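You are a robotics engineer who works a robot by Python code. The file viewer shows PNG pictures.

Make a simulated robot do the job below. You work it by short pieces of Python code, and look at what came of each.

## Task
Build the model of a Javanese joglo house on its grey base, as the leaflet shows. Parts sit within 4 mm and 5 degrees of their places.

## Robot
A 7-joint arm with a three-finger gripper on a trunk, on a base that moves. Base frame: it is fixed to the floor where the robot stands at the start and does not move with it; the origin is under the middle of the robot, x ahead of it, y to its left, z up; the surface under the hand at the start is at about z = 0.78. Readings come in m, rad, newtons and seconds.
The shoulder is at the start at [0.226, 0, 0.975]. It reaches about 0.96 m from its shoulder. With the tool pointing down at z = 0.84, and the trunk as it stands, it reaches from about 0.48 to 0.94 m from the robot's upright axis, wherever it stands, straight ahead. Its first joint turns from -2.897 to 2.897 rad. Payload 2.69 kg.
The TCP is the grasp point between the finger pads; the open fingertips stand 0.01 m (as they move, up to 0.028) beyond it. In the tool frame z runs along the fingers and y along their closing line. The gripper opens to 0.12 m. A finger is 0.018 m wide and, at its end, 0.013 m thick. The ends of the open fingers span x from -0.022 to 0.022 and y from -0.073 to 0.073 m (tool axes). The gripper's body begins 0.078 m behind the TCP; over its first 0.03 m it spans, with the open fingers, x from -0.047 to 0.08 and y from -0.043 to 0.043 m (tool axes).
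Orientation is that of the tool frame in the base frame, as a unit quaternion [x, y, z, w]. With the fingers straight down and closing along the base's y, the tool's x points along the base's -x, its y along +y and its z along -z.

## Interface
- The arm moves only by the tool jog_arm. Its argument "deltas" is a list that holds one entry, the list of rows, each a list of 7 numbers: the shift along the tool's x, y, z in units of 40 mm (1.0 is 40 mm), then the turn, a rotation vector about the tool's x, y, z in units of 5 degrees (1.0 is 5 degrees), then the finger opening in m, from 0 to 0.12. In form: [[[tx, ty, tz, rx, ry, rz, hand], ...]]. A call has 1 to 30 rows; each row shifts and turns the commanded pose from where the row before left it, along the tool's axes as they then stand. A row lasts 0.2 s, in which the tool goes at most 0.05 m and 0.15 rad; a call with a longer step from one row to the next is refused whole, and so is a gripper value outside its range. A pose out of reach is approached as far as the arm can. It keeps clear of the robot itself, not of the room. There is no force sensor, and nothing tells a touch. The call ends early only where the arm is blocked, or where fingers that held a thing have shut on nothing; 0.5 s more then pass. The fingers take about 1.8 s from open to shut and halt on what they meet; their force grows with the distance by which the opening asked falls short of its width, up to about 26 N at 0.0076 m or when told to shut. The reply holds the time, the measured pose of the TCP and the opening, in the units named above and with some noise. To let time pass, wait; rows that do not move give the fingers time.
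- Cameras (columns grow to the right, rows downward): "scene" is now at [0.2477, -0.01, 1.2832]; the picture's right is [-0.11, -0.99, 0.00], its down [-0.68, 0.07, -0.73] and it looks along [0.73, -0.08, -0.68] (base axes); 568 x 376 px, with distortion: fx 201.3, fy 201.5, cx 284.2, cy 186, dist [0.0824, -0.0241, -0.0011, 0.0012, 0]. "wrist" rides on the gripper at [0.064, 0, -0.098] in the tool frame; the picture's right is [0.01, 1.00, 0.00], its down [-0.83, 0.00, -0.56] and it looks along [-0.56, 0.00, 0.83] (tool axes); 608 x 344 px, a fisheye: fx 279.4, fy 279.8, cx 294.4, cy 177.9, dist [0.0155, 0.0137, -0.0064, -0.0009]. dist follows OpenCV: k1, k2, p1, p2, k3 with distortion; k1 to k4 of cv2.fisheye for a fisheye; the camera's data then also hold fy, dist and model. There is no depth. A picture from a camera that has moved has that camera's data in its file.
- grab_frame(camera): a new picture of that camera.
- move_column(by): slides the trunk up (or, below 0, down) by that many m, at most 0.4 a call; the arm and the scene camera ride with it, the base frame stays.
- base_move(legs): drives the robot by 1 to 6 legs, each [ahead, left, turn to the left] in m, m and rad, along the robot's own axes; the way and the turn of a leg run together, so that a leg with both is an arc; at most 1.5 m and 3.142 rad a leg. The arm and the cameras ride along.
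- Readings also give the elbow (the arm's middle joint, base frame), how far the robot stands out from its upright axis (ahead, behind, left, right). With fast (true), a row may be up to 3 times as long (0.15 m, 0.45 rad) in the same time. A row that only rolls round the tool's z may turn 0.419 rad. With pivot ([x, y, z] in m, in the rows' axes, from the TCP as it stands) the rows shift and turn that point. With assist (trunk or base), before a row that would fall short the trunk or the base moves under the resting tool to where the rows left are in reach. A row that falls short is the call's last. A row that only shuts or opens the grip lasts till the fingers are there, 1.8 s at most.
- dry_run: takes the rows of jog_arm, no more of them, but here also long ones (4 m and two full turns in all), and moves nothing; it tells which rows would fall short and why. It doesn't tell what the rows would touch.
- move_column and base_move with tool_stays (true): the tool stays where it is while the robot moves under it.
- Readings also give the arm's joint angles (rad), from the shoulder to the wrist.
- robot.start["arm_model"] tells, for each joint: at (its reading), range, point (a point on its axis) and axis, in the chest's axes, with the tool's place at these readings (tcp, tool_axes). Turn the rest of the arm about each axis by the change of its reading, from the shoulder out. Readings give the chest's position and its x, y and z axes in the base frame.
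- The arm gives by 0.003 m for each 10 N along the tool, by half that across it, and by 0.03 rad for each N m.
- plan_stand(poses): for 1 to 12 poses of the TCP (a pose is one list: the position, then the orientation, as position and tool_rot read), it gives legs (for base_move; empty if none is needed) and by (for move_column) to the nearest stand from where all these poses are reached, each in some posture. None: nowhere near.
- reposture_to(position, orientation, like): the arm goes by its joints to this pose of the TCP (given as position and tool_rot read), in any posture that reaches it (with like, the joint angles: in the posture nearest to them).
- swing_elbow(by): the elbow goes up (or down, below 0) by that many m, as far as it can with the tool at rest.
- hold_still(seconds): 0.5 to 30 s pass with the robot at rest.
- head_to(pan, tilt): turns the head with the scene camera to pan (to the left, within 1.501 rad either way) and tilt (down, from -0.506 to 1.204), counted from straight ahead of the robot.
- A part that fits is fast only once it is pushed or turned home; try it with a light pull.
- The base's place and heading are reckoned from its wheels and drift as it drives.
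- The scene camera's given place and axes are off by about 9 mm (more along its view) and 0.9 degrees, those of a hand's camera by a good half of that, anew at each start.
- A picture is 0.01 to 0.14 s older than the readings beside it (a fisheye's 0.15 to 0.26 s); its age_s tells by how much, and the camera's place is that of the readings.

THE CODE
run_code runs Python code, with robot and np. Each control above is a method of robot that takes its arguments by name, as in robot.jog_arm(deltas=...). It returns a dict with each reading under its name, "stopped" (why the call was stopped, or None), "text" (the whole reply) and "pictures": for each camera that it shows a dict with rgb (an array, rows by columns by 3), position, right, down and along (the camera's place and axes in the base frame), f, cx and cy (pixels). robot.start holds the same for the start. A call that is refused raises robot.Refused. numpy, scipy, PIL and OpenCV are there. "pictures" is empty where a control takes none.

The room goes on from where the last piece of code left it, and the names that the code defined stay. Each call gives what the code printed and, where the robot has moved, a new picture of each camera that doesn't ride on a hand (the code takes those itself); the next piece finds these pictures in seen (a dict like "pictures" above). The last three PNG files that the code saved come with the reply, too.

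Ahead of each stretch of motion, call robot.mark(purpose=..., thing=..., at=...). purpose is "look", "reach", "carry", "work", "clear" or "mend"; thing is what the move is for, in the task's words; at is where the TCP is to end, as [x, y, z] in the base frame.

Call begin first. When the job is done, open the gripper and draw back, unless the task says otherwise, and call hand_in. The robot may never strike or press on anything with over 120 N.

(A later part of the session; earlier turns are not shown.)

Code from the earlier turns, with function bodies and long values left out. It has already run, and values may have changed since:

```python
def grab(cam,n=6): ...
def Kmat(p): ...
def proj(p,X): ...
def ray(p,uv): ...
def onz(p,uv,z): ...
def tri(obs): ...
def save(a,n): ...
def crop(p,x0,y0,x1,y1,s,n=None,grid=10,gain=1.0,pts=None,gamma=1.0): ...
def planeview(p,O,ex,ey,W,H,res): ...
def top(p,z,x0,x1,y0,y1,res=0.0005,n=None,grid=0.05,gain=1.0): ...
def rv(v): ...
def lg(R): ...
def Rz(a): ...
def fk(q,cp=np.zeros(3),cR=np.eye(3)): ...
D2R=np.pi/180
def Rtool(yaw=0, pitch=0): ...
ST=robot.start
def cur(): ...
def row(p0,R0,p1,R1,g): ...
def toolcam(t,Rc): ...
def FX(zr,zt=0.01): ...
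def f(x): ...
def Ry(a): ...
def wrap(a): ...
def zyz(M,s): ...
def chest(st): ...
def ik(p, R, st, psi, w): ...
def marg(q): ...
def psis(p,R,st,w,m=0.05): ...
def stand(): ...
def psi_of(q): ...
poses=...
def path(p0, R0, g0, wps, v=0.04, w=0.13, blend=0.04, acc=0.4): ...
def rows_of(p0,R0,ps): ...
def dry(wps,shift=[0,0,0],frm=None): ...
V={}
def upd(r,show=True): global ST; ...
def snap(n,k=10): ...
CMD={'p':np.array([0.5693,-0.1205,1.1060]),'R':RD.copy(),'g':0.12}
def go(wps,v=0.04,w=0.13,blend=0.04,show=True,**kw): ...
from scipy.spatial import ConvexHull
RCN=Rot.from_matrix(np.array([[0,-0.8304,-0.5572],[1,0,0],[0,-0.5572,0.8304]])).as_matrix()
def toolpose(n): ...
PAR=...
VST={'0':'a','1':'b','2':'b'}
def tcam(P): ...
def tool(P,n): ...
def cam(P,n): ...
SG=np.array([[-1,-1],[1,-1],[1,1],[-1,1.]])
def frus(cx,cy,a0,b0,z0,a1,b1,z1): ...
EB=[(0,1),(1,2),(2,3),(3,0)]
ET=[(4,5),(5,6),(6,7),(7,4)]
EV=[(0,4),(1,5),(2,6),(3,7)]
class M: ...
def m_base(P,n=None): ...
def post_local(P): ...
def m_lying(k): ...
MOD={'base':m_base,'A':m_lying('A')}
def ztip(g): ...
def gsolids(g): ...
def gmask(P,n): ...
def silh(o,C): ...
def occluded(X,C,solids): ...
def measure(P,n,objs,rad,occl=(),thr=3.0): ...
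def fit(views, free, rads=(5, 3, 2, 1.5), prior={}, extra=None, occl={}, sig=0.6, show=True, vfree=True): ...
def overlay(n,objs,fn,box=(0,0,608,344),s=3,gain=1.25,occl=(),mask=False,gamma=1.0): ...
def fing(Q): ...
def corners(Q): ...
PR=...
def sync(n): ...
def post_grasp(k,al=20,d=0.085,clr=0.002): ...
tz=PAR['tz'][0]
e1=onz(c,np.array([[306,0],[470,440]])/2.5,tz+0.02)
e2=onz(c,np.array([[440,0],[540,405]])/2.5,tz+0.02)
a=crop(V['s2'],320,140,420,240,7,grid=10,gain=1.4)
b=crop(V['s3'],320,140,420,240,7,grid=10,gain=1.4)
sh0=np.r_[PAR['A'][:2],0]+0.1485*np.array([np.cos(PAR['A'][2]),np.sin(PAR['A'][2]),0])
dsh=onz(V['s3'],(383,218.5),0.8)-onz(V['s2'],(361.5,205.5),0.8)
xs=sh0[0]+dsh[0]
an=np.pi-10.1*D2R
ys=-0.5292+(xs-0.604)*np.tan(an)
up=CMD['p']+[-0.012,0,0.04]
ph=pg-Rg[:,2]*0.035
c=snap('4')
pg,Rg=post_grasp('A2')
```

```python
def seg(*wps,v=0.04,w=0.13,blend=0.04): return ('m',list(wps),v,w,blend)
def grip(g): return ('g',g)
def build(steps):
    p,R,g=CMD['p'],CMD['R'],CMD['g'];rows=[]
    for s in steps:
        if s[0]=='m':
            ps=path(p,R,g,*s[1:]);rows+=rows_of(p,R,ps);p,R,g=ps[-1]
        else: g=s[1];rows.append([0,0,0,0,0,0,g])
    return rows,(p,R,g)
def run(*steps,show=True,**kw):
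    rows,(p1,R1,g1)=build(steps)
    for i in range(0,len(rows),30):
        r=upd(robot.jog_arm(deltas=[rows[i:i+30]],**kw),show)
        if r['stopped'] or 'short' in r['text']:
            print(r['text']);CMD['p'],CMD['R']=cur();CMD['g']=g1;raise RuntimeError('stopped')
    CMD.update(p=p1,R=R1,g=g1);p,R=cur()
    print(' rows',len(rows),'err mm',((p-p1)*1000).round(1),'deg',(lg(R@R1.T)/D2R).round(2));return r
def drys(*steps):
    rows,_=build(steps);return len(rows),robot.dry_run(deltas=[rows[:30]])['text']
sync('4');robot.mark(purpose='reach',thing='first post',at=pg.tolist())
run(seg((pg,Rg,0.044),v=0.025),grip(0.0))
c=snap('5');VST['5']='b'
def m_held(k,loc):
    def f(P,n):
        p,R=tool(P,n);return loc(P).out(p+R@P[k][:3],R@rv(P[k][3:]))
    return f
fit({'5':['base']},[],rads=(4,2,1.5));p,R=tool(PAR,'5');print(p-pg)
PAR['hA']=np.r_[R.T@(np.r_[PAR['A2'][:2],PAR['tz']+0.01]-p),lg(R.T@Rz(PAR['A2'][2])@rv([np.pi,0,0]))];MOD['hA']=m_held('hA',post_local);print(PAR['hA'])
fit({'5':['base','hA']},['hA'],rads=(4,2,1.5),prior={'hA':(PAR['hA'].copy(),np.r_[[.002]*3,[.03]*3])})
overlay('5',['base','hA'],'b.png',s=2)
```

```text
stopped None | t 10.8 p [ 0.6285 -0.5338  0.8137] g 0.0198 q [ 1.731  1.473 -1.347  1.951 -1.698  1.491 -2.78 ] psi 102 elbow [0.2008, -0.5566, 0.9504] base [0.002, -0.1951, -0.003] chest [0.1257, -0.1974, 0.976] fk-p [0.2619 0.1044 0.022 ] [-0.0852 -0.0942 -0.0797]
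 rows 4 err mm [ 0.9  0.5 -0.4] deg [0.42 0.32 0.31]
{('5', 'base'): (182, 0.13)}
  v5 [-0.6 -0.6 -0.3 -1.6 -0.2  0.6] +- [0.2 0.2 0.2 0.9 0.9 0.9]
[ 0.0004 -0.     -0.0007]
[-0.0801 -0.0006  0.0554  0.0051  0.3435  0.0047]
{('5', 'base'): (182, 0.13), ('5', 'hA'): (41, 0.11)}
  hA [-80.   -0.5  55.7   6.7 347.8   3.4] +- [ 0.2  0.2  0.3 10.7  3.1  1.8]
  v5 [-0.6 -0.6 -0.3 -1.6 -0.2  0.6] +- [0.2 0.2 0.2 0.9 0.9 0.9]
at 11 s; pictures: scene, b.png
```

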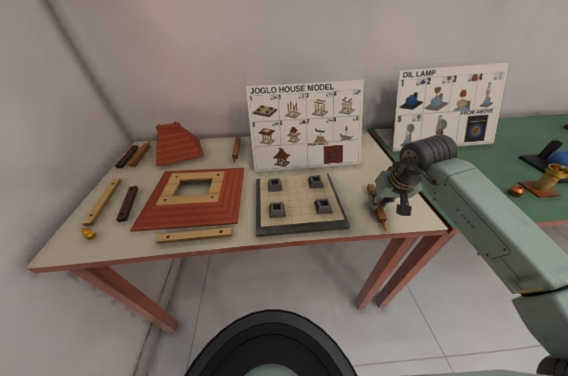

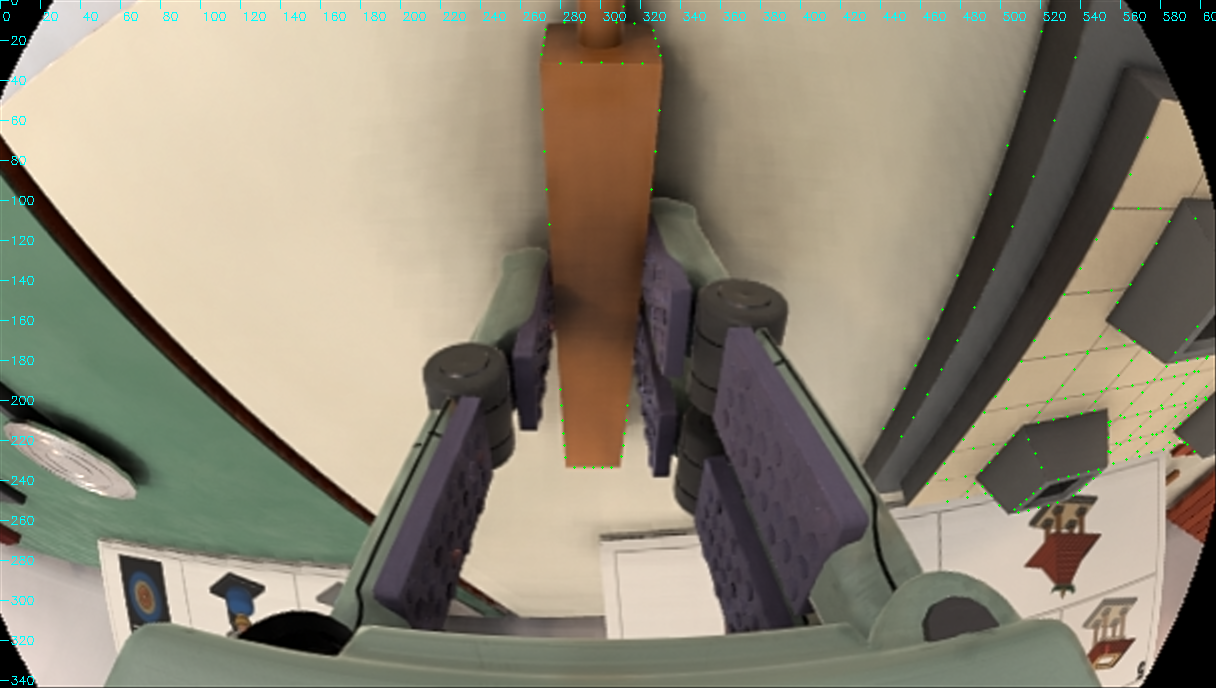

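```python
def boxv(x0,x1,y0,y1,z0,z1): return frus((x0+x1)/2,(y0+y1)/2,(x1-x0)/2,(y1-y0)/2,z0,(x1-x0)/2,(y1-y0)/2,z1)
OBS={'table':boxv(.535,1.14,-1.6,.402,.72,.778),'lwall':boxv(-1,2,.445,.6,0,2),'bwall':boxv(1.195,1.3,-2,1,0,2),
 'leaf':np.array([[x,y,z] for y in(-.568,-.146) for x,z in[(.853,.778),(.86,.778),(.935,1.072),(.96,1.068)]]),
 'leaf2':np.array([[x,y,z] for y in(-1.16,-.73) for x,z in[(.92,.778),(.93,.778),(1.0,1.072),(1.03,1.068)]]),
 'hbase':boxv(.576,.786,-.411,-.171,.778,.828),'lroof':frus(.753,.046,.135,.15,.778,.073,.088,.83),'uroof':frus(1.025,.172,.095,.11,.778,.02,.045,.93)}
def gridbox(x0,x1,y0,y1,z0,z1,n=4): return np.array([[x,y,z] for x in np.linspace(x0,x1,n) for y in np.linspace(y0,y1,n) for z in np.linspace(z0,z1,n)])
GB=np.r_[gridbox(-.047,.047,-.052,.052,-.15,-.078,6),gridbox(.047,.085,-.017,.017,-.135,-.08)]
def dist(X,v):
    E=ConvexHull(v).equations;return (X@E[:,:3].T+E[:,3]).max(1)
def clear(p,R,g,q,st,held=None):
    out={};parts={'body':(GB@R.T+p,0),'fing':(np.concatenate(gsolids(max(g,0.018)))@R.T+p,0)}
    if held is not None: parts['held']=(held@R.T+p,0)
    if q is not None:
        _,_,P,_=fk(q,*chest(st));parts.update(upper=(np.linspace(P[1],P[3],12),.06),fore=(np.linspace(P[3],P[5],16),.055),wrist=(np.linspace(P[5],p-R[:,2]*.15,5),.045))
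    for o,v in OBS.items():
        for k,(X,r) in parts.items(): out[k,o]=dist(X,v).min()-r
    return out
def simq(p,R,st,q):
    a0=psi_of(q);best=None
    for a in a0+np.arange(-16,16.1,2):
        for w in (1,-1):
            k=ik(p,R,st,a,w)
            if k is None: continue
            c=np.sum((k-q)**2)+50*max(0,0.06-marg(k))**2*10
            if best is None or c<best[0]: best=(c,k)
    return None if best is None else best[1]
def sim(*steps,held=None,thr=0.04,st=None,q=None,frm=None,verbose=False,dr=True):
    p,R,g=(CMD['p'],CMD['R'],CMD['g']) if frm is None else frm;st=stand() if st is None else st;q=np.array(ST['joint angles']) if q is None else q;mn={};i=0;mm=(9,0)
    for s in steps:
        if s[0]!='m': g=s[1];continue
        for p,R,g in path(p,R,g,*s[1:]):
            i+=1;k=simq(p,R,st,q)
            if k is None: print('row',i,'out of reach');continue
            q=k;mm=min(mm,(round(marg(q),2),i))
            if verbose: print(i,p,q.round(2),round(psi_of(q)))
            for kk,d in clear(p,R,g,q,st,held).items():
                if d<thr: mn.setdefault(kk,[]).append((i,int(round(d*1000))))
    print('rows',i,'end q',q.round(2),'psi',round(psi_of(q)),'margin',mm);[print('  ',k,v) for k,v in mn.items()]
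    if dr and frm is None: print(drys(*steps))
    return q
def heldpts(k,loc):
    o=loc(PAR).out(PAR[k][:3],rv(PAR[k][3:]));return np.concatenate(o['S']+[o['X']])
def sock(sx,sy,z): return np.r_[PAR['base'][:2],PAR['tz']]+Rz(PAR['base'][2])@[sx*.055,sy*.07,z]
def tool_for(k,po,Ro):
    R=Ro@rv(PAR[k][3:]).T;return po-R@PAR[k][:3],R
def post_at(k,sx,sy,z,yaw): return tool_for(k,sock(sx,sy,z),Rtool(yaw+PAR['base'][2]/D2R,-90))
sync('5');ph,Rh=post_at('hA',1,-1,0.062,-90);print(ph,Rh)
def slerp(R0,R1,f): return R0@rv(f*lg(R0.T@R1))
st1=seg((CMD['p']+[0,0,0.035],None,None),(np.array([0.67,-0.48,0.93]),slerp(CMD['R'],Rh,0.45),None),(ph+[0,0,0.015],slerp(CMD['R'],Rh,0.97),None),(ph,Rh,None),blend=0.06)
sim(st1,held=heldpts('hA',post_local),verbose=True)
```

```text
[ 0.7362 -0.386   0.9344] [[-0.0027  1.      0.0056]
 [ 0.3408 -0.0044  0.9401]
 [ 0.9401  0.0044 -0.3408]]
1 [ 0.628  -0.5344  0.8293] [ 1.73  1.49 -1.32  1.94 -1.67  1.51 -2.78] 102
2 [ 0.6299 -0.5319  0.8519] [ 1.7   1.53 -1.28  1.9  -1.61  1.56 -2.76] 102
3 [ 0.6359 -0.5241  0.8638] [ 1.63  1.56 -1.26  1.82 -1.53  1.63 -2.68] 102
4 [ 0.6419 -0.5163  0.8755] [ 1.57  1.58 -1.25  1.73 -1.45  1.7  -2.61] 102
5 [ 0.6479 -0.5086  0.8872] [ 1.51  1.6  -1.24  1.63 -1.37  1.76 -2.54] 102
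6 [ 0.654  -0.5008  0.8989] [ 1.46  1.62 -1.24  1.53 -1.29  1.81 -2.47] 102
7 [ 0.66   -0.493   0.9105] [ 1.41  1.64 -1.24  1.44 -1.21  1.86 -2.4 ] 102
8 [ 0.6662 -0.4847  0.9211] [ 1.36  1.66 -1.24  1.35 -1.13  1.9  -2.32] 102
9 [ 0.6732 -0.4752  0.9287] [ 1.31  1.66 -1.25  1.26 -1.06  1.94 -2.24] 102
10 [ 0.681  -0.4644  0.9332] [ 1.28  1.68 -1.29  1.19 -0.96  1.94 -2.16] 100
11 [ 0.6891 -0.4528  0.9356] [ 1.25  1.69 -1.33  1.13 -0.86  1.94 -2.08] 98
12 [ 0.6973 -0.4412  0.938 ] [ 1.22  1.67 -1.35  1.08 -0.79  1.94 -1.99] 98
13 [ 0.7055 -0.4295  0.9404] [ 1.2   1.66 -1.36  1.05 -0.71  1.93 -1.89] 98
14 [ 0.7137 -0.4179  0.9428] [ 1.18  1.64 -1.37  1.03 -0.64  1.91 -1.79] 98
15 [ 0.7219 -0.4062  0.9452] [ 1.18  1.62 -1.38  1.02 -0.56  1.87 -1.69] 98
16 [ 0.7301 -0.3946  0.9476] [ 1.18  1.6  -1.4   1.03 -0.49  1.82 -1.6 ] 98
17 [ 0.7359 -0.3864  0.9463] [ 1.19  1.58 -1.41  1.06 -0.44  1.77 -1.52] 98
18 [ 0.7362 -0.386   0.9344] [ 1.2   1.55 -1.42  1.07 -0.42  1.74 -1.51] 98
rows 18 end q [ 1.2   1.55 -1.42  1.07 -0.42  1.74 -1.51] psi 98 margin (np.float64(0.07), 9)
   ('fing', 'table') [(1, 18)]
   ('held', 'table') [(1, 16), (2, 36), (3, 39)]
   ('held', 'hbase') [(11, 38), (12, 25), (13, 15), (14, 14), (15, 18), (16, 22), (17, 23), (18, 12)]
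(18, 'every row is in reach')
at 11 s; pictures: scene
```

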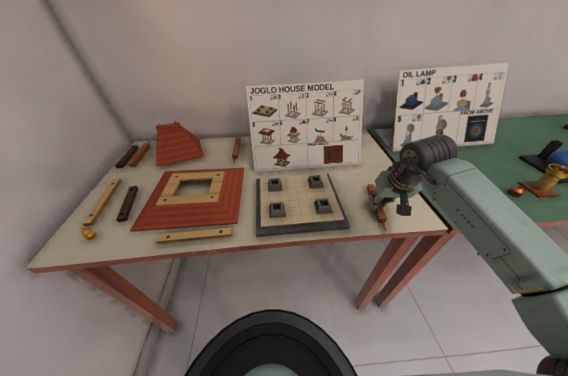

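```python
st1=seg((CMD['p']+[0,0,0.035],None,None),(np.array([0.67,-0.48,0.935]),slerp(CMD['R'],Rh,0.45),None),(ph+[0,0,0.022],slerp(CMD['R'],Rh,0.97),None),(ph,Rh,None),blend=0.06)
print(drys(st1))
robot.mark(purpose='carry',thing='first post to the far right socket',at=post_at('hA',1,-1,0.028,-90)[0].tolist())
run(st1);c=snap('6');VST['6']='b';hA0=PAR['hA'].copy()
fit({'6':['base','hA']},['hA'],rads=(6,4,2,1.5),prior={'hA':(hA0,np.r_[[.002]*3,[.03]*3])})
overlay('6',['base','hA'],'b.png',s=2.5)
p,R=tool(PAR,'6');print('foot-socket',p+R@PAR['hA'][:3]-sock(1,-1,0.05),lg(R@rv(PAR['hA'][3:])@Rtool(-90,-90).T)/D2R)
```

```text
(18, 'every row is in reach')
stopped None | t 14.8 p [ 0.7365 -0.3869  0.9347] g 0.0198 q [ 1.206  1.587 -1.48   1.068 -0.37   1.728 -1.539] psi 94 elbow [0.387, -0.5252, 0.9826] base [0.002, -0.1951, -0.003] chest [0.126, -0.1957, 0.9752] fk-p [ 0.9541  1.5662 -0.8282] [-0.082   0.0384 -0.1329]
 rows 18 err mm [ 0.3 -0.9  0.3] deg [ 0.   -0.01  0.06]
{('6', 'base'): (216, 0.19), ('6', 'hA'): (40, 0.07)}
  hA [-80.1  -0.4  55.7   2.2 346.4   3.1] +- [ 0.2  0.2  0.3 10.4  3.1  1.7]
  v6 [-0.2 -2.1  0.6 -1.1  0.8  2.1] +- [0.2 0.2 0.3 1.  1.1 0.8]
foot-socket [ 0.0004 -0.0025  0.0123] [-0.1715 -0.0101 -0.024 ]
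at 15 s; pictures: scene, b.png
```

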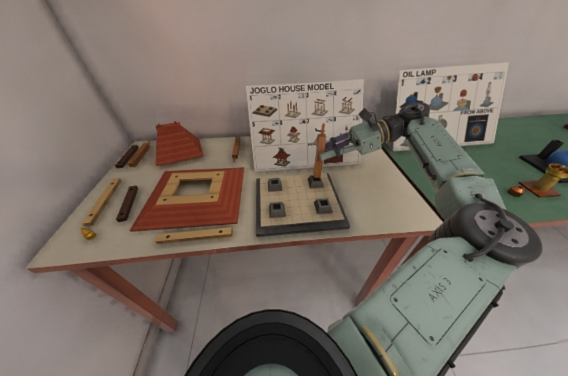

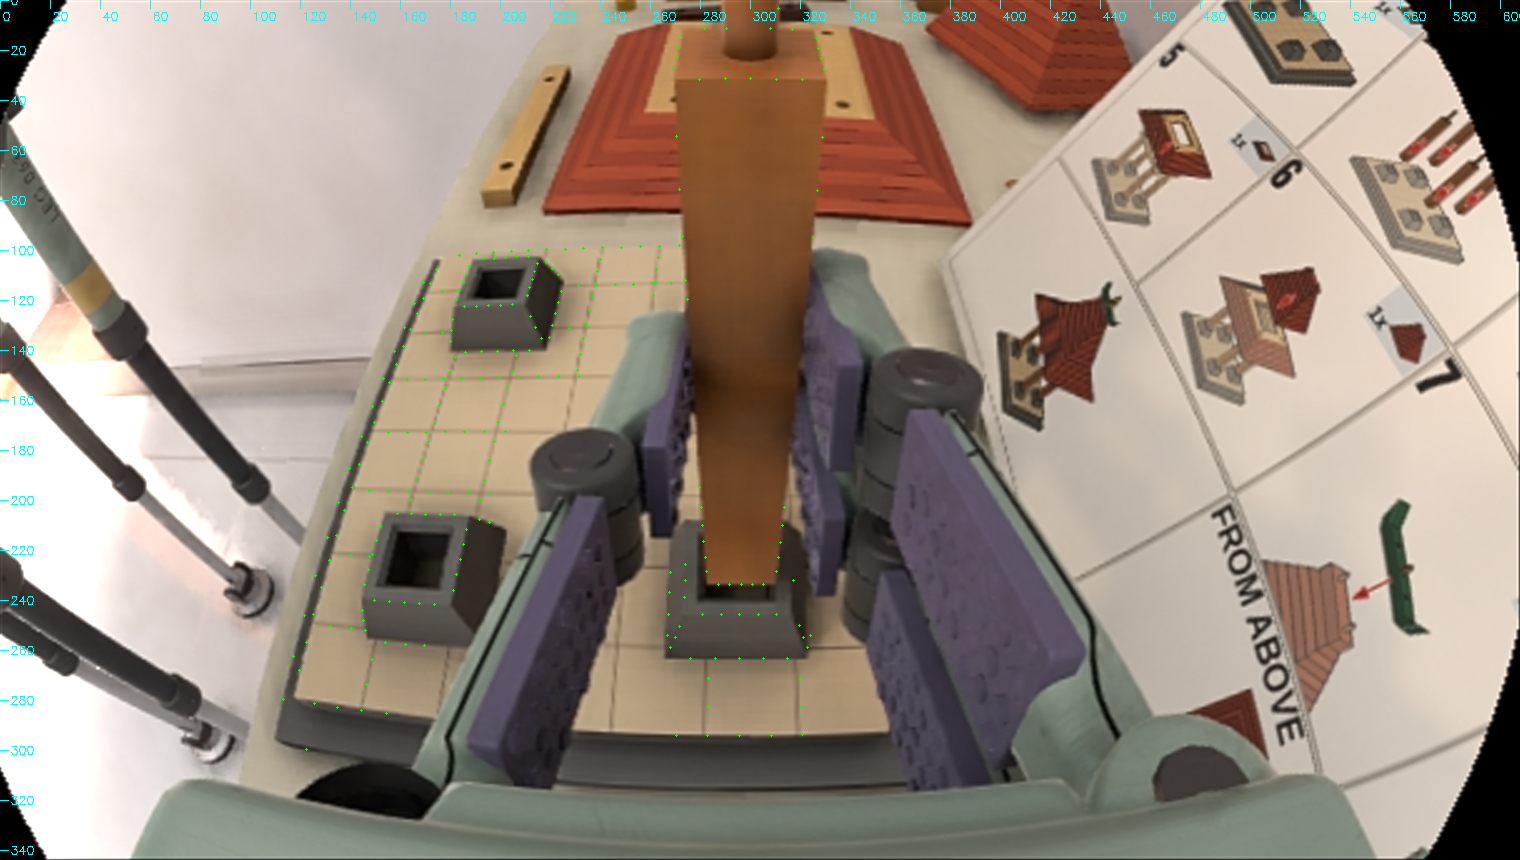

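```python
vw={'0':['base','A'],'1':['base','A'],'2':['base','A'],'3':['base','A2'],'4':['base','A2'],'5':['base','hA'],'6':['base','hA']}
PR['k']=(np.zeros(4),np.array([.005,.02,.02,.005]));PR['hA']=(hA0,np.r_[[.002]*3,[.01]*3])
fit(vw,['ct','cr','k','tz','base','bd','pd','A','A2','hA','sta','zt'],rads=(3,2,1.5),prior=PR,extra=fing,sig=0.4)
p,R=tool(PAR,'6');print('foot-socket',p+R@PAR['hA'][:3]-sock(1,-1,0.05),lg(R@rv(PAR['hA'][3:])@Rtool(-90,-90).T)/D2R)
for n in '0123456':
    p,R=toolpose(n);print(n,R.T@(V[n]['position']-p),lg(R.T@V[n]['R']@RCN.T),V['s'+n]['position']-V[n]['st']['chest position'])
overlay('6',['base','hA'],'b.png',box=(100,170,380,310),s=5)
```

```text
{('0', 'base'): (403, 0.13), ('0', 'A'): (82, 0.06), ('1', 'base'): (449, 0.15), ('1', 'A'): (73, 0.07), ('2', 'base'): (271, 0.07), ('2', 'A'): (57, 0.12), ('3', 'base'): (158, 0.07), ('3', 'A2'): (28, 0.11), ('4', 'base'): (248, 0.07), ('4', 'A2'): (56, 0.14), ('5', 'base'): (184, 0.1), ('5', 'hA'): (41, 0.17), ('6', 'base'): (221, 0.13), ('6', 'hA'): (40, 0.09)}
  ct [-0.6 -1.2 -1.5] +- [0.3 0.2 0.4]
  cr [5.7 0.2 1. ] +- [2.1 1.5 1.7]
  k [ 1.2 -6.6 -1.9 -1.5] +- [1.2 6.9 4.2 0.7]
  tz [779.1] +- [0.4]
  base [ 681.1 -290.4    0.7] +- [0.3 0.3 1.2]
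  bd [120.2 134.6  13.1 104.9 120.1  27.7  55.   70.   23.9  17.   49.7  30. ] +- [0.1 0.1 0.1 0.1 0.1 0.1 0.  0.  0.  0.  0.1 0. ]
  pd [ 10.  148.2  36.    3.9] +- [0.  0.3 3.  0.1]
  A [ 774.  -505.3 2989.1] +- [0.5 0.3 1.5]
  A2 [ 720.1 -549.7 2969.2] +- [0.5 0.3 1.5]
  hA [-79.3  -0.4  54.7   6.2 345.1   3.8] +- [0.4 0.2 0.5 4.9 1.9 1.4]
  sta [-0.4  1.5  0. ] +- [0.9 0.7 1.6]
  zt [28.1] +- [0.5]
  v0 [-0.   0.  -0.6  1.9  1.4  0. ] +- [0.5 0.5 0.4 1.  1.  1.2]
  v1 [-0.2  1.1  0.   2.   0.5  0.1] +- [0.4 0.3 0.4 0.9 1.  0.9]
  v2 [ 0.7  0.  -0.2  1.5  0.2 -0.5] +- [0.2 0.2 0.3 0.8 0.8 0.8]
  v3 [-1.  -0.1 -0.8 -0.6  1.5 -0.1] +- [0.2 0.2 0.2 0.8 0.8 0.8]
  v4 [ 0.2  0.2 -0.3 -0.3 -1.4  0.1] +- [0.3 0.2 0.2 0.8 0.8 0.8]
  v5 [-0.2  0.1  0.1 -1.8 -0.2 -0.6] +- [0.3 0.3 0.3 0.9 0.8 0.9]
  v6 [ 0.4 -1.4  1.8 -1.5  0.   2.4] +- [0.3 0.3 0.3 0.9 1.1 1. ]
foot-socket [ 0.0012 -0.0032  0.0138] [-0.2689  0.0258  0.2081]
0 [ 0.065  -0.0019 -0.0964] [-0.0008 -0.0002 -0.0035] [ 0.121  -0.0103  0.308 ]
1 [ 0.0631 -0.0023 -0.0983] [-0.0016  0.     -0.0035] [ 0.1224 -0.0103  0.3081]
2 [ 0.0622 -0.0005 -0.097 ] [-0.0003  0.0001 -0.0013] [ 0.1223 -0.0102  0.3081]
3 [ 0.064  -0.0013 -0.0964] [ 0.0013  0.0023 -0.0059] [ 0.1223 -0.0103  0.3081]
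4 [ 0.0642 -0.0008 -0.0966] [-0.0003  0.0013 -0.005 ] [ 0.1223 -0.0103  0.3081]
5 [ 0.0641 -0.0001 -0.0962] [ 0.002   0.0003 -0.0037] [ 0.1219 -0.0099  0.3085]
6 [ 0.0623  0.0011 -0.0989] [-0.0008  0.0021 -0.0059] [ 0.1219 -0.0118  0.3084]
at 15 s; pictures: b.png
```

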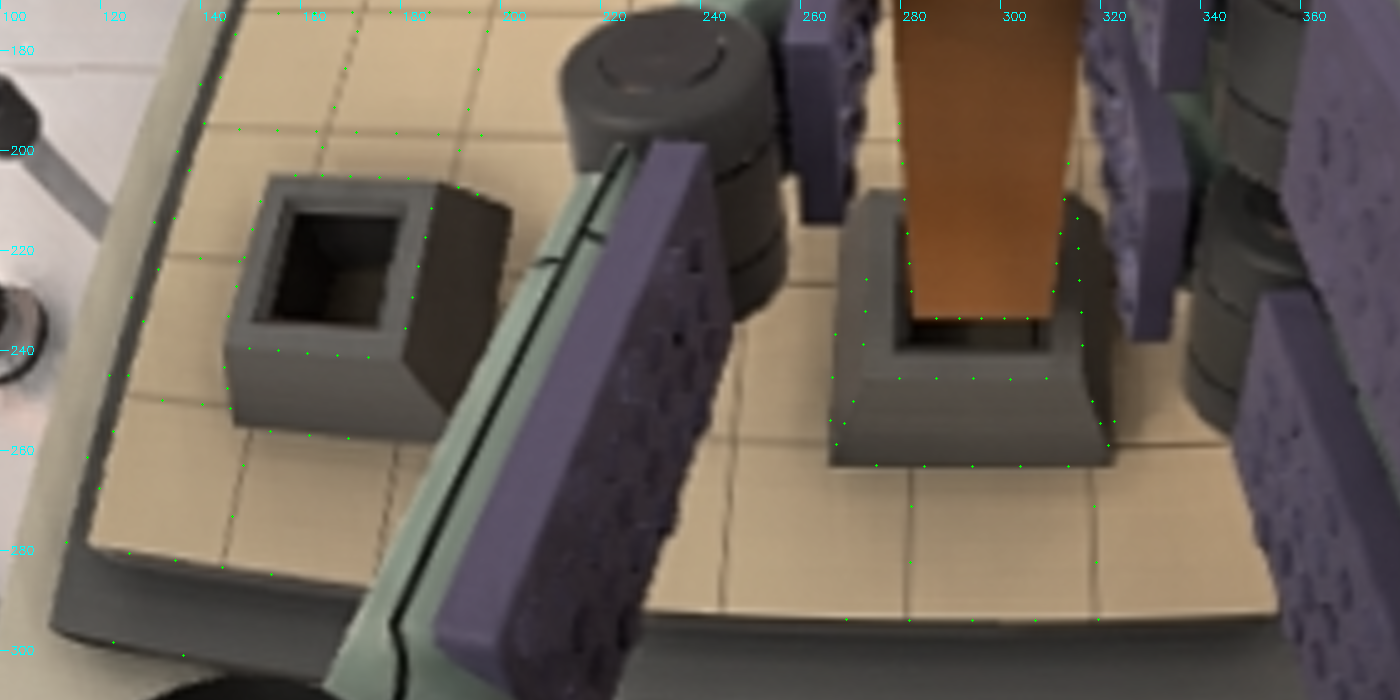

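```python
VS=np.r_[[0.0012]*3,[0.003]*3]
snap('6b');VST['6b']='b';print(np.abs(V['6b']['rgb']-V['6']['rgb']).mean(),V['6b']['position']-V['6']['position'],V['6b']['age_s'])
vw['6b']=['base','hA']
def ontable(Q):
    p,R=tool(Q,'5');f=p+R@Q['hA'][:3];A=R@rv(Q['hA'][3:]);return np.r_[(f[2]-Q['tz'][0]-0.01)/0.0002,A[2,:2]/0.002]
PR['pd']=(np.array([0.01,0.148,0.036,0.004]),np.array([.0001,.003,.003,.001]))
fit(vw,['ct','cr','k','tz','base','bd','pd','A','A2','hA','sta','zt'],rads=(3,2,1.5),prior=PR,extra=lambda Q:np.r_[fing(Q),ontable(Q)],sig=0.3)
for n in ['6','6b']:
    p,R=tool(PAR,n);print('foot-socket',p+R@PAR['hA'][:3]-sock(1,-1,0.05),lg(R@rv(PAR['hA'][3:])@Rtool(-90,-90).T)/D2R)
overlay('6b',['base','hA'],'b.png',box=(100,170,380,310),s=5)
```

```text
0.31202254 [0. 0. 0.] 0.184
{('0', 'base'): (399, 0.12), ('0', 'A'): (82, 0.06), ('1', 'base'): (449, 0.14), ('1', 'A'): (71, 0.07), ('2', 'base'): (271, 0.07), ('2', 'A'): (57, 0.12), ('3', 'base'): (158, 0.07), ('3', 'A2'): (28, 0.13), ('4', 'base'): (248, 0.07), ('4', 'A2'): (56, 0.15), ('5', 'base'): (185, 0.09), ('5', 'hA'): (41, 0.14), ('6', 'base'): (225, 0.11), ('6', 'hA'): (40, 0.11), ('6b', 'base'): (225, 0.11), ('6b', 'hA'): (40, 0.11)}
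  ct [-0.7 -1.2 -1.1] +- [0.3 0.2 0.4]
  cr [ 5.9  1.7 -0.5] +- [2.  1.8 1.9]
  k [ 1.1 -4.1 -9.5 -2.2] +- [1.3 5.7 4.7 0.6]
  tz [778.6] +- [0.6]
  base [ 681.2 -290.2    1.5] +- [0.5 0.5 1.6]
  bd [120.1 134.7  13.  104.9 120.1  27.5  55.   70.   23.9  17.   49.5  30. ] +- [0.1 0.1 0.1 0.1 0.1 0.1 0.  0.  0.  0.  0.1 0. ]
  pd [ 10.  148.1  36.    3.9] +- [0.  0.2 3.  0.1]
  A [ 774.1 -505.  2990.3] +- [0.6 0.5 1.7]
  A2 [ 720.3 -549.4 2970. ] +- [0.6 0.5 1.7]
  hA [-79.6  -0.4  54.8   4.  343.7   3.1] +- [0.3 0.2 0.4 2.  1.5 1.6]
  sta [-0.6  1.1 -0.6] +- [1.5 1.2 2.5]
  zt [28.] +- [0.5]
  v0 [-0.1  0.2 -1.5  2.9  2.9 -0.4] +- [1.1 1.1 0.7 1.5 1.5 2.4]
  v1 [-0.5  1.2 -0.2  3.3  1.6 -0.5] +- [0.7 0.5 0.6 1.4 1.4 1.3]
  v2 [ 0.7  0.3 -0.7  1.8  0.9 -0.3] +- [0.5 0.5 0.5 1.3 1.2 1.3]
  v3 [-1.1  0.2 -1.2 -0.6  2.3 -0.3] +- [0.5 0.5 0.5 1.3 1.2 1.3]
  v4 [ 0.2  0.5 -0.7 -0.8 -1.6  0.1] +- [0.5 0.5 0.5 1.3 1.2 1.3]
  v5 [-0.3  0.5 -0.2 -3.1 -0.4 -1.4] +- [0.5 0.5 0.5 1.3 1.2 1.4]
  v6 [ 0.5 -1.4  2.3 -2.2 -1.2  2.3] +- [0.5 0.5 0.5 1.3 1.7 1.6]
  v6b [ 0.6 -1.4  2.3 -2.1 -1.2  2.3] +- [0.5 0.5 0.5 1.3 1.7 1.6]
foot-socket [ 0.0013 -0.0034  0.0145] [-0.3855 -0.108   0.085 ]
foot-socket [ 0.0013 -0.0034  0.0145] [-0.3839 -0.1056  0.0833]
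at 15 s; pictures: b.png
```

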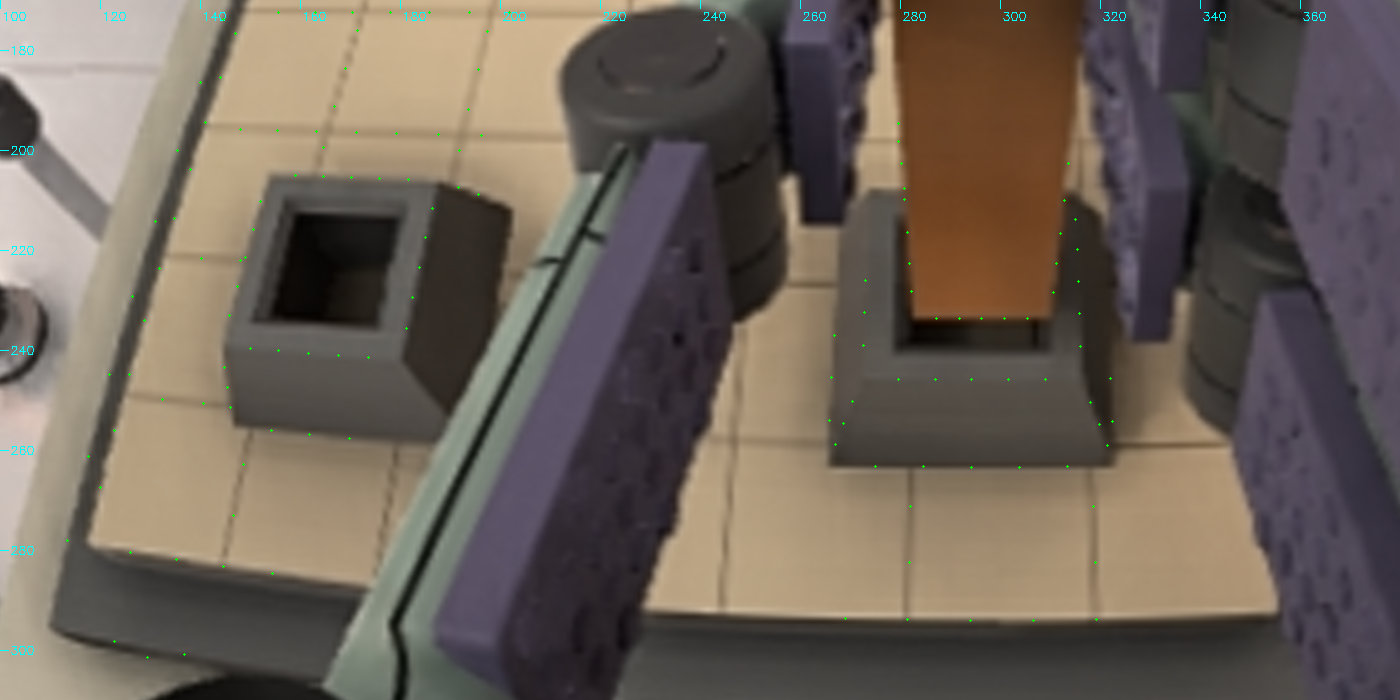

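```python
del vw['6b']
def post_check(n,k,sx,sy,yaw,others=(),rads=(4,2,1.5),fn='b.png',box=(100,170,380,310),s=4):
    snap(n);VST[n]=STAND;h0=PAR[k].copy()
    fit({n:['base',k]},[k],rads=rads,prior={k:(h0,np.r_[[.001]*3,[.004,.01,.01]])},occl={n:others},sig=0.3)
    p,R=tool(PAR,n);print('foot-socket top mm',((p+R@PAR[k][:3]-sock(sx,sy,0.0496))*1000).round(1),'deg',(lg(R@rv(PAR[k][3:])@Rtool(yaw+PAR['base'][2]/D2R,-90).T)/D2R).round(2))
    if fn: overlay(n,['base',k],fn,box=box,s=s,occl=others)
STAND='b'
sync('6');p1,R1=post_at('hA',1,-1,0.052,-90)
run(seg((p1,R1,None),v=0.012))
post_check('7','hA',1,-1,-90)
```

```text
stopped None | t 15.7 p [ 0.7366 -0.3824  0.9227] g 0.0198 q [ 1.211  1.564 -1.484  1.087 -0.382  1.714 -1.552] psi 94 elbow [0.3811, -0.5258, 0.9744] base [0.002, -0.1951, -0.003] chest [0.1259, -0.1957, 0.9752] fk-p [ 0.0452  1.0448 -1.082 ] [ 0.0294 -0.0449  0.014 ]
 rows 3 err mm [ 0.3  2.5 -1.3] deg [ 0.06 -0.21  0.01]
{('7', 'base'): (231, 0.12), ('7', 'hA'): (40, 0.06)}
  hA [-79.7  -0.4  54.8   3.7 342.7   2.8] +- [0.1 0.1 0.1 3.2 1.5 0.7]
  v7 [ 0.  -3.1  0.8  3.   1.6 -2.8] +- [0.1 0.1 0.2 0.7 1.  0.4]
foot-socket top mm [0.7 0.2 1.5] deg [ 0.19 -0.16 -0.16]
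at 16 s; pictures: scene, b.png
```

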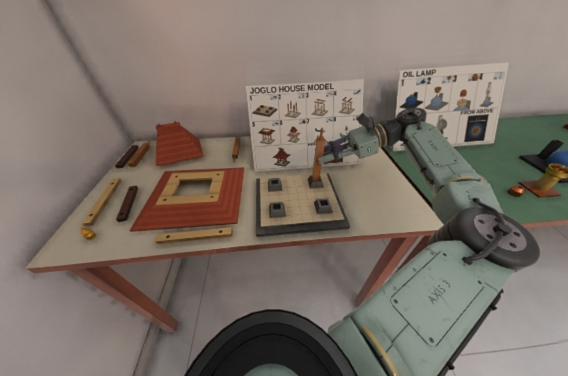

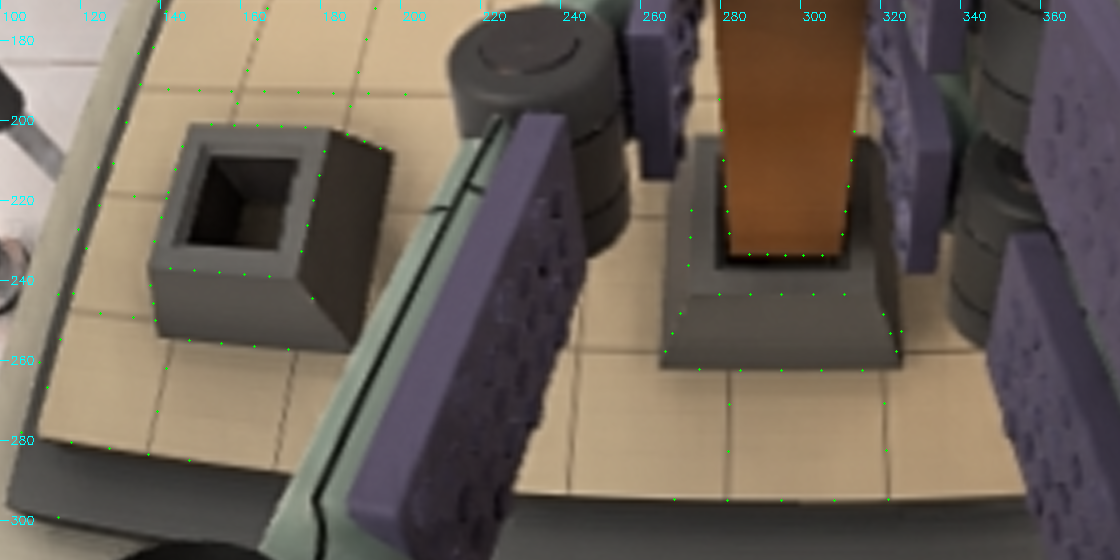

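```python
sync('7');p1,R1=post_at('hA',1,-1,0.026,-90)
robot.mark(purpose='work',thing='press the first post into its socket',at=p1.tolist())
run(seg((p1,R1,None),v=0.007))
post_check('8','hA',1,-1,-90,rads=(6,4,2,1.5))
```

```text
stopped None | t 17.1 p [ 0.7353 -0.384   0.9027] g 0.0198 q [ 1.215  1.534 -1.496  1.089 -0.405  1.707 -1.573] psi 95 elbow [0.3828, -0.5238, 0.9654] base [0.002, -0.1951, -0.003] chest [0.1259, -0.1966, 0.9756] fk-p [ 0.7778  0.2513 -0.6782] [ 0.0797 -0.0447 -0.0094]
 rows 6 err mm [-1.   1.   4.6] deg [ 0.   -0.14 -0.14]
{('8', 'base'): (252, 0.15), ('8', 'hA'): (29, 0.13)}
  hA [-79.3  -0.3  54.9   1.8 348.2   3.4] +- [0.2 0.1 0.5 3.4 3.3 0.9]
  v8 [ 0.2 -1.3 -0.5  3.6 -1.2 -1. ] +- [0.1 0.1 0.2 0.6 0.8 0.4]
foot-socket top mm [ -0.    0.3 -19.3] deg [ 0.56 -0.21 -0.31]
at 17 s; pictures: scene, b.png
```

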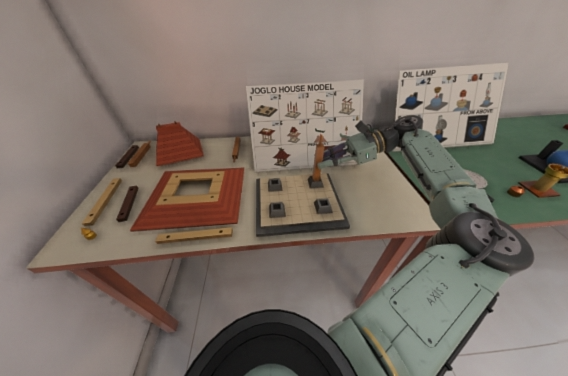

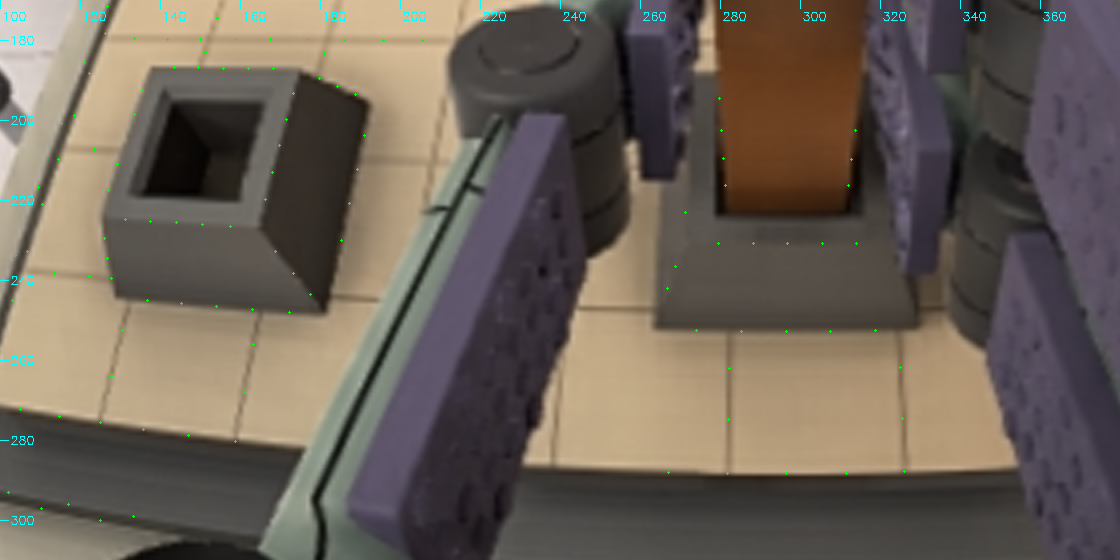

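```python
post_check('8b','hA',1,-1,-90,rads=(3,2,1.5),fn=None);print(np.abs(V['8b']['rgb']-V['8']['rgb']).mean())
a=[crop(V['0'],392,222,422,252,16,grid=0,gain=1.4),crop(V['1'],95,155,125,185,16,grid=0,gain=1.4),crop(V['1'],305,210,335,240,16,grid=0,gain=1.4)]
b=[crop(V['0'],34,155,64,185,16,grid=0,gain=1.4),crop(V['6'],560,60,590,90,16,grid=0,gain=1.4),crop(V['1'],80,82,110,112,16,grid=0,gain=1.4)]
save(np.vstack([np.hstack(a),np.hstack(b)]),'a.png')
c=cam(PAR,'6');u=np.array([0.085,0,0.285]);u/=np.linalg.norm(u)
save(planeview(c,np.array([0.855,-0.146,0.779])+u*0.3,[0,-1,0],-u,1400,1000,0.0003)*1.3,'c.png')
```

```text
{('8b', 'base'): (252, 0.15), ('8b', 'hA'): (29, 0.14)}
  hA [-79.2  -0.3  55.1   0.1 349.8   3.6] +- [0.2 0.1 0.5 3.4 3.3 0.9]
  v8b [ 0.2 -1.3 -0.5  3.5 -1.2 -0.9] +- [0.1 0.1 0.2 0.6 0.8 0.4]
foot-socket top mm [ -0.    0.6 -19.3] deg [ 0.64 -0.21 -0.4 ]
5.6661305
at 17 s; pictures: a.png, c.png
```

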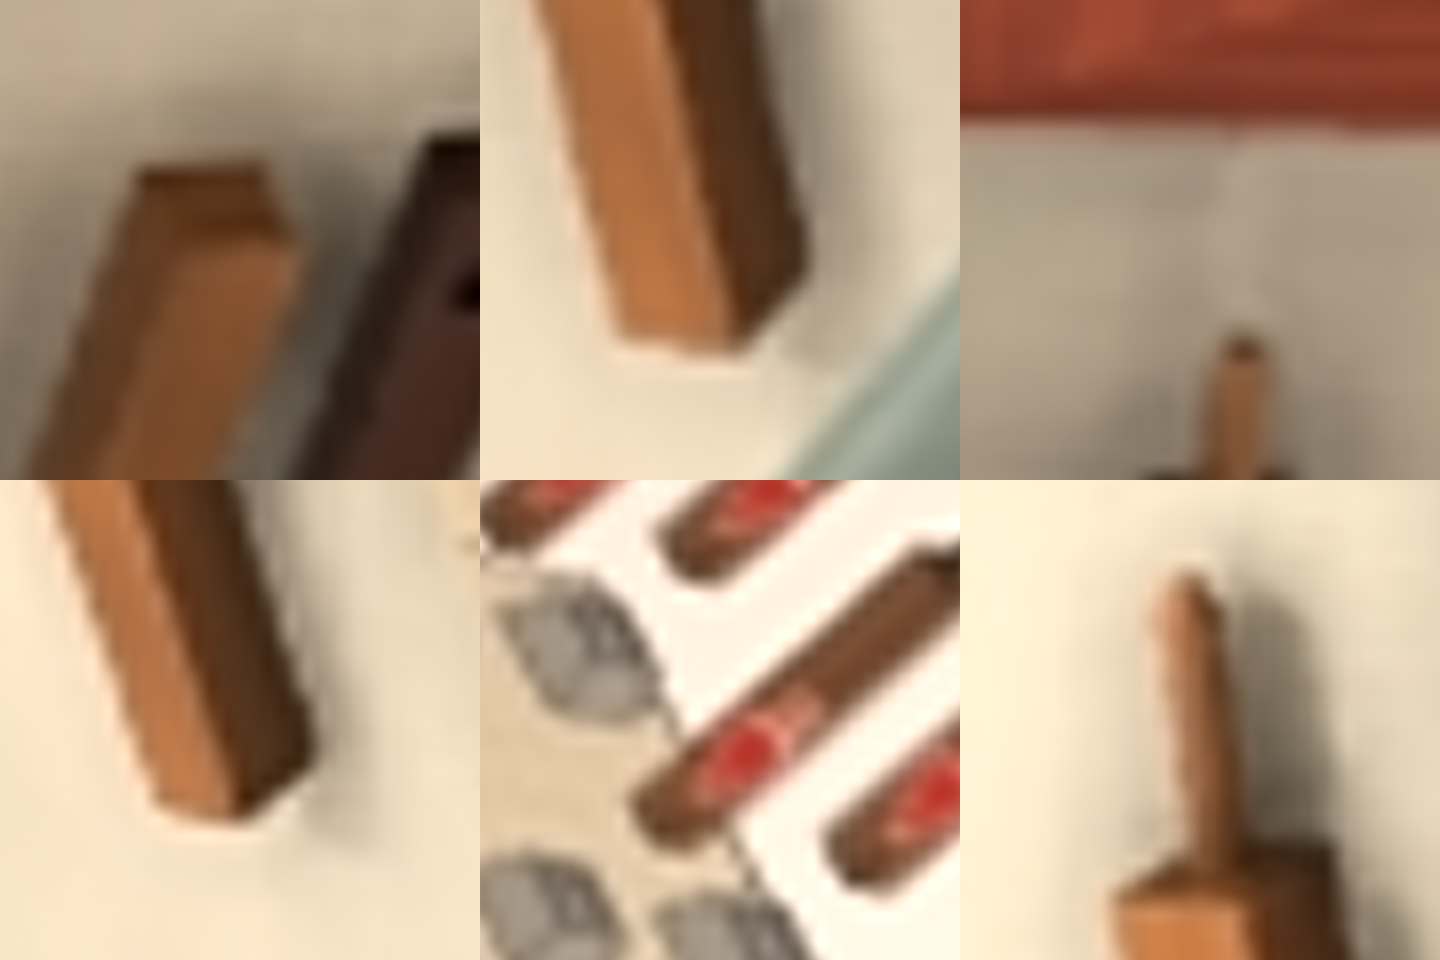

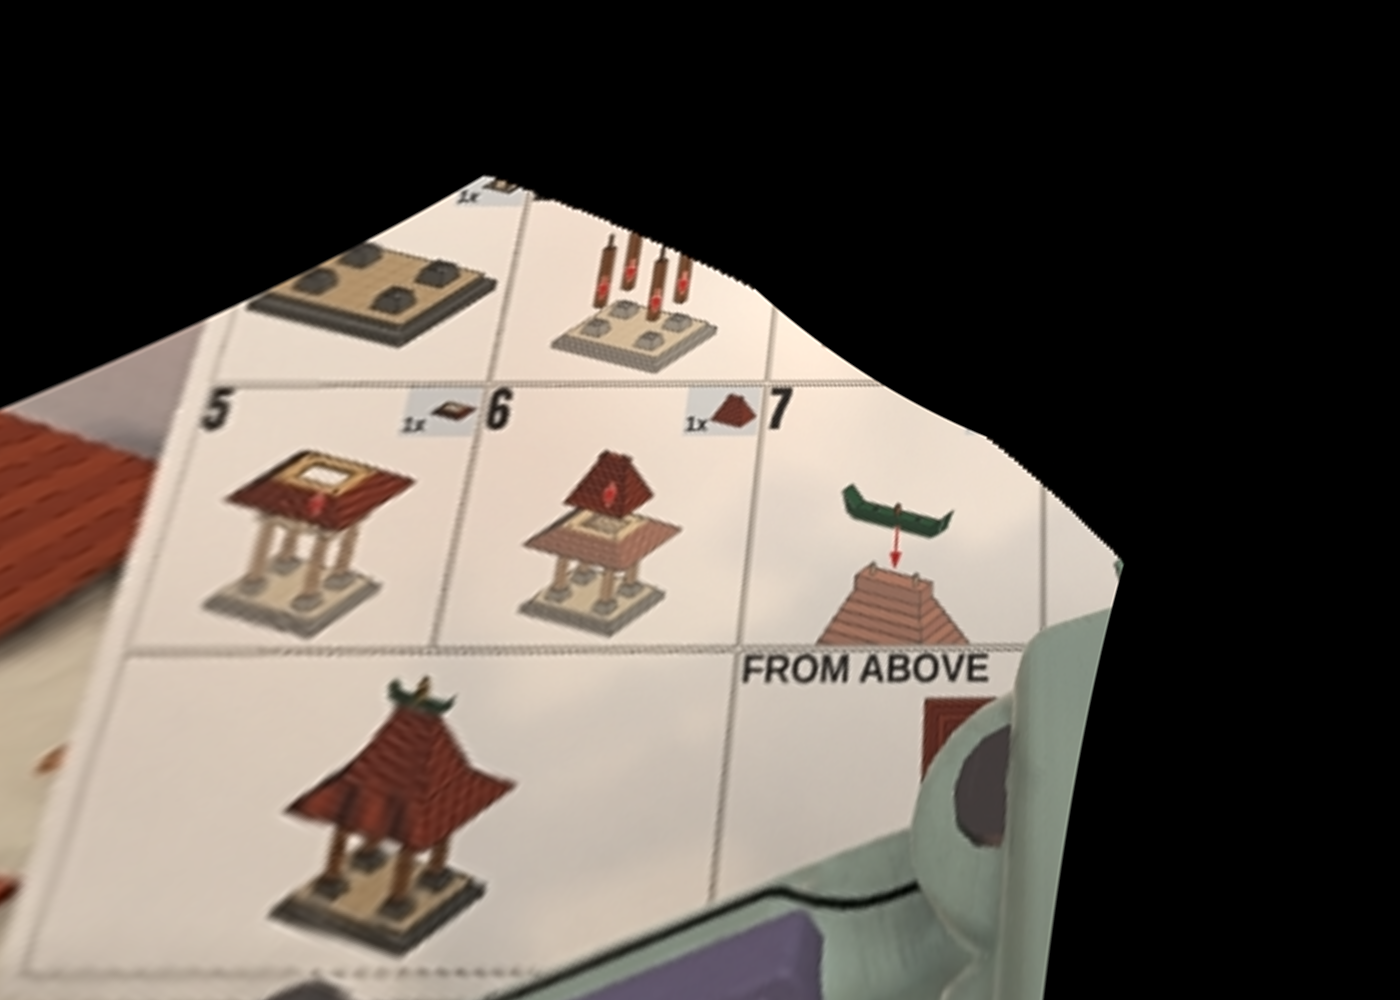

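```python
PAR['hA']=np.array([-79.7,-0.4,54.8,3.7,343.5,2.8])/1000
robot.mark(purpose='work',thing='light pull on the first post',at=(CMD['p']+[0,0,0.004]).tolist())
run(seg((CMD['p']+[0,0,0.0035],None,None),v=0.01))
post_check('9','hA',1,-1,-90,rads=(4,2,1.5),fn=None)
```

```text
stopped None | t 17.5 p [ 0.7354 -0.3838  0.9028] g 0.0198 q [ 1.215  1.536 -1.496  1.091 -0.405  1.707 -1.569] psi 95 elbow [0.3828, -0.5238, 0.9654] base [0.002, -0.1951, -0.003] chest [0.126, -0.1967, 0.9753] fk-p [ 0.5544  0.5783 -0.5525] [-0.0746  0.0957  0.0999]
 rows 1 err mm [-0.9  1.2  1.2] deg [ 0.05 -0.09 -0.2 ]
{('9', 'base'): (251, 0.12), ('9', 'hA'): (28, 0.13)}
  hA [-79.4  -0.3  54.7   1.9 345.9   2.9] +- [0.2 0.1 0.5 3.5 3.3 0.9]
  v9 [ 0.2 -1.6 -0.8  4.5 -1.9 -1.4] +- [0.1 0.1 0.2 0.6 0.8 0.4]
foot-socket top mm [ -0.1   0.3 -19.5] deg [ 0.46 -0.17 -0.35]
at 18 s; pictures: scene
```

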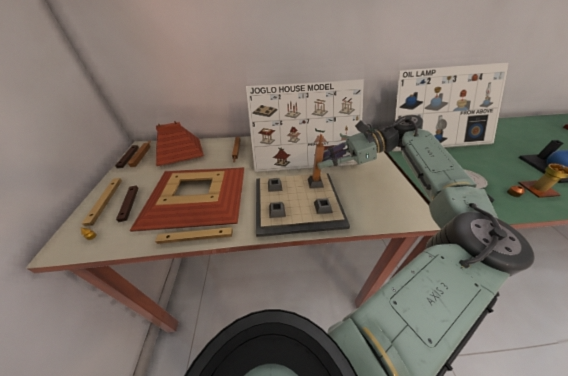

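```python
run(seg((CMD['p']+[0,0,0.0028],None,None),v=0.01))
post_check('10','hA',1,-1,-90,rads=(4,2,1.5),fn=None)
```

```text
stopped None | t 18.3 p [ 0.7354 -0.3835  0.903 ] g 0.0198 q [ 1.215  1.538 -1.494  1.093 -0.408  1.707 -1.566] psi 95 elbow [0.3814, -0.5259, 0.9672] base [0.002, -0.1951, -0.003] chest [0.1264, -0.1967, 0.9751] fk-p [ 0.8425  0.6777 -0.362 ] [ 0.0194 -0.0913  0.0757]
 rows 1 err mm [-0.9  1.5 -1.4] deg [-0.29  0.15 -0.13]
{('10', 'base'): (255, 0.12), ('10', 'hA'): (30, 0.12)}
  hA [-79.3  -0.3  55.    1.2 347.3   3. ] +- [0.2 0.1 0.5 3.4 3.2 0.9]
  v10 [ 0.1 -1.3 -0.7  1.7 -2.  -3.3] +- [0.1 0.1 0.2 0.6 0.8 0.4]
foot-socket top mm [ -0.2   0.5 -19.4] deg [ 0.08 -0.01 -0.44]
at 18 s; pictures: scene
```

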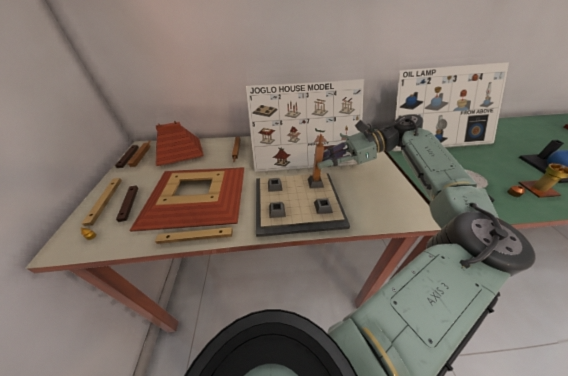

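```python
def beam_local(dk,hs):
    def f(P):
        L,w,h,r=P[dk];m=M();m.solid(frus(0,0,L,w,0,L,w,h),n=(20,5,3))
        for s in(-1,1): m.circle([s*hs,0,h],r)
        return m
    return f
lb_local=beam_local('lbd',.07);sb_local=beam_local('sbd',.055)
def lr_local(P):
    a,b,z0,c,d,z1,e,f,r=P['lrd'];m=M();v=frus(0,0,a,b,z0,c,d,z1);m.solid(v,EB+ET,(30,30,1))
    w=frus(0,0,e,f,z1,e,f,z1)
    for i,j in EB: m.line(w[i],w[j],12)
    for sx,sy in SG: m.circle([sx*.055,sy*.07,z1],r)
    return m
def ur_local(P):
    a,b,z0,c,d,z1,z2,py,ph,pr=P['urd'];m=M();m.solid(frus(0,0,a,b,z0,c,d,z1),EB+EV,(20,20,20));m.solid(frus(0,0,c,d,z1,c,d,z2),ET+EV,(5,14,4))
    for s in(-1,1): m.cyl([0,s*py,z2],[0,s*py,z2+ph],pr,3)
    return m
def m_flat(k,loc): return lambda P,n=None: loc(P).out(np.r_[P[k][:2],P['tz']],Rz(P[k][2]))
PAR.update(lbd=np.array([.1,.011,.014,.005]),sbd=np.array([.075,.01,.014,.005]),lrd=np.array([.135,.15,.003,.073,.088,.048,.04,.055,.005]),urd=np.array([.07,.085,.008,.012,.04,.115,.135,.028,.01,.003]),
 B=np.array([1.105,-0.069,np.pi-1.5*D2R]),C=np.array([0.938,0.3265,-0.5*D2R]),L1=np.array([.581,.013,np.pi/2]),L2=np.array([.757,.333,3*D2R]),S1=np.array([.734,.251,10*D2R]),S2=np.array([1.008,.372,0.]),LR=np.array([.753,.046,1.7*D2R]),UR=np.array([1.017,.17,18*D2R]))
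MOD.update(B=m_lying('B'),C=m_lying('C'),L1=m_flat('L1',lb_local),L2=m_flat('L2',lb_local),S1=m_flat('S1',sb_local),S2=m_flat('S2',sb_local),LR=m_flat('LR',lr_local),UR=m_flat('UR',ur_local))
ob=['B','C','L1','L2','S1','S2','LR','UR'];ks=ob+['lbd','sbd','lrd','urd']
fit({'0':ob,'1':ob,'6':['L1','LR','UR']},ks,rads=(5,4,3,2,1.5),prior={k:(PAR[k].copy(),np.array([.005,.005,.05]) if k in ob else .003) for k in ks},occl={'6':['hA']},vfree=False)
overlay('0',ob,'a.png',box=(170,40,460,320),s=5);overlay('1',ob,'b.png',box=(290,40,550,320),s=5)
```

```text
{('0', 'B'): (82, 0.13), ('0', 'C'): (81, 0.1), ('0', 'L1'): (95, 0.21), ('0', 'L2'): (1, 0.52), ('0', 'S1'): (99, 0.12), ('0', 'S2'): (87, 0.08), ('0', 'LR'): (328, 0.13), ('0', 'UR'): (140, 0.15), ('1', 'B'): (83, 0.21), ('1', 'L1'): (104, 0.15), ('1', 'L2'): (46, 0.09), ('1', 'S1'): (35, 0.18), ('1', 'LR'): (216, 0.14), ('1', 'UR'): (82, 0.4), ('6', 'L1'): (104, 0.12), ('6', 'LR'): (201, 0.12), ('6', 'UR'): (68, 0.33)}
  B [1100.   -69.1 3114.6] +- [0.5 0.3 2.6]
  C [938.4 325.7 -15.3] +- [0.6 0.4 4.5]
  L1 [ 581.9   12.8 1569.3] +- [0.1 0.2 1.3]
  L2 [756.3 332.4  51.6] +- [ 0.4  1.2 18.2]
  S1 [734.8 252.1 179.6] +- [0.3 0.2 3.1]
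  S2 [1008.2  370.5   -0.3] +- [0.7 0.3 5.5]
  LR [752.9  47.2 -28.4] +- [0.1 0.1 0.8]
  UR [1019.9  170.6  317.4] +- [0.5 0.2 2.9]
  lbd [99.6 10.9 13.9  4.2] +- [0.2 0.1 0.2 0.1]
  sbd [73.5 10.6 14.   4. ] +- [0.3 0.1 0.5 0.2]
  lrd [135.7 150.4   4.4  74.7  89.8  39.5  40.4  54.8   4.1] +- [0.1 0.1 0.2 0.1 0.1 0.1 0.2 0.2 0.1]
  urd [ 73.9  89.1   8.2  11.3  42.7 114.7 140.2  28.   10.    3. ] +- [0.6 0.2 0.4 1.1 0.6 1.5 1.  3.  3.  3. ]
at 18 s; pictures: a.png, b.png
```

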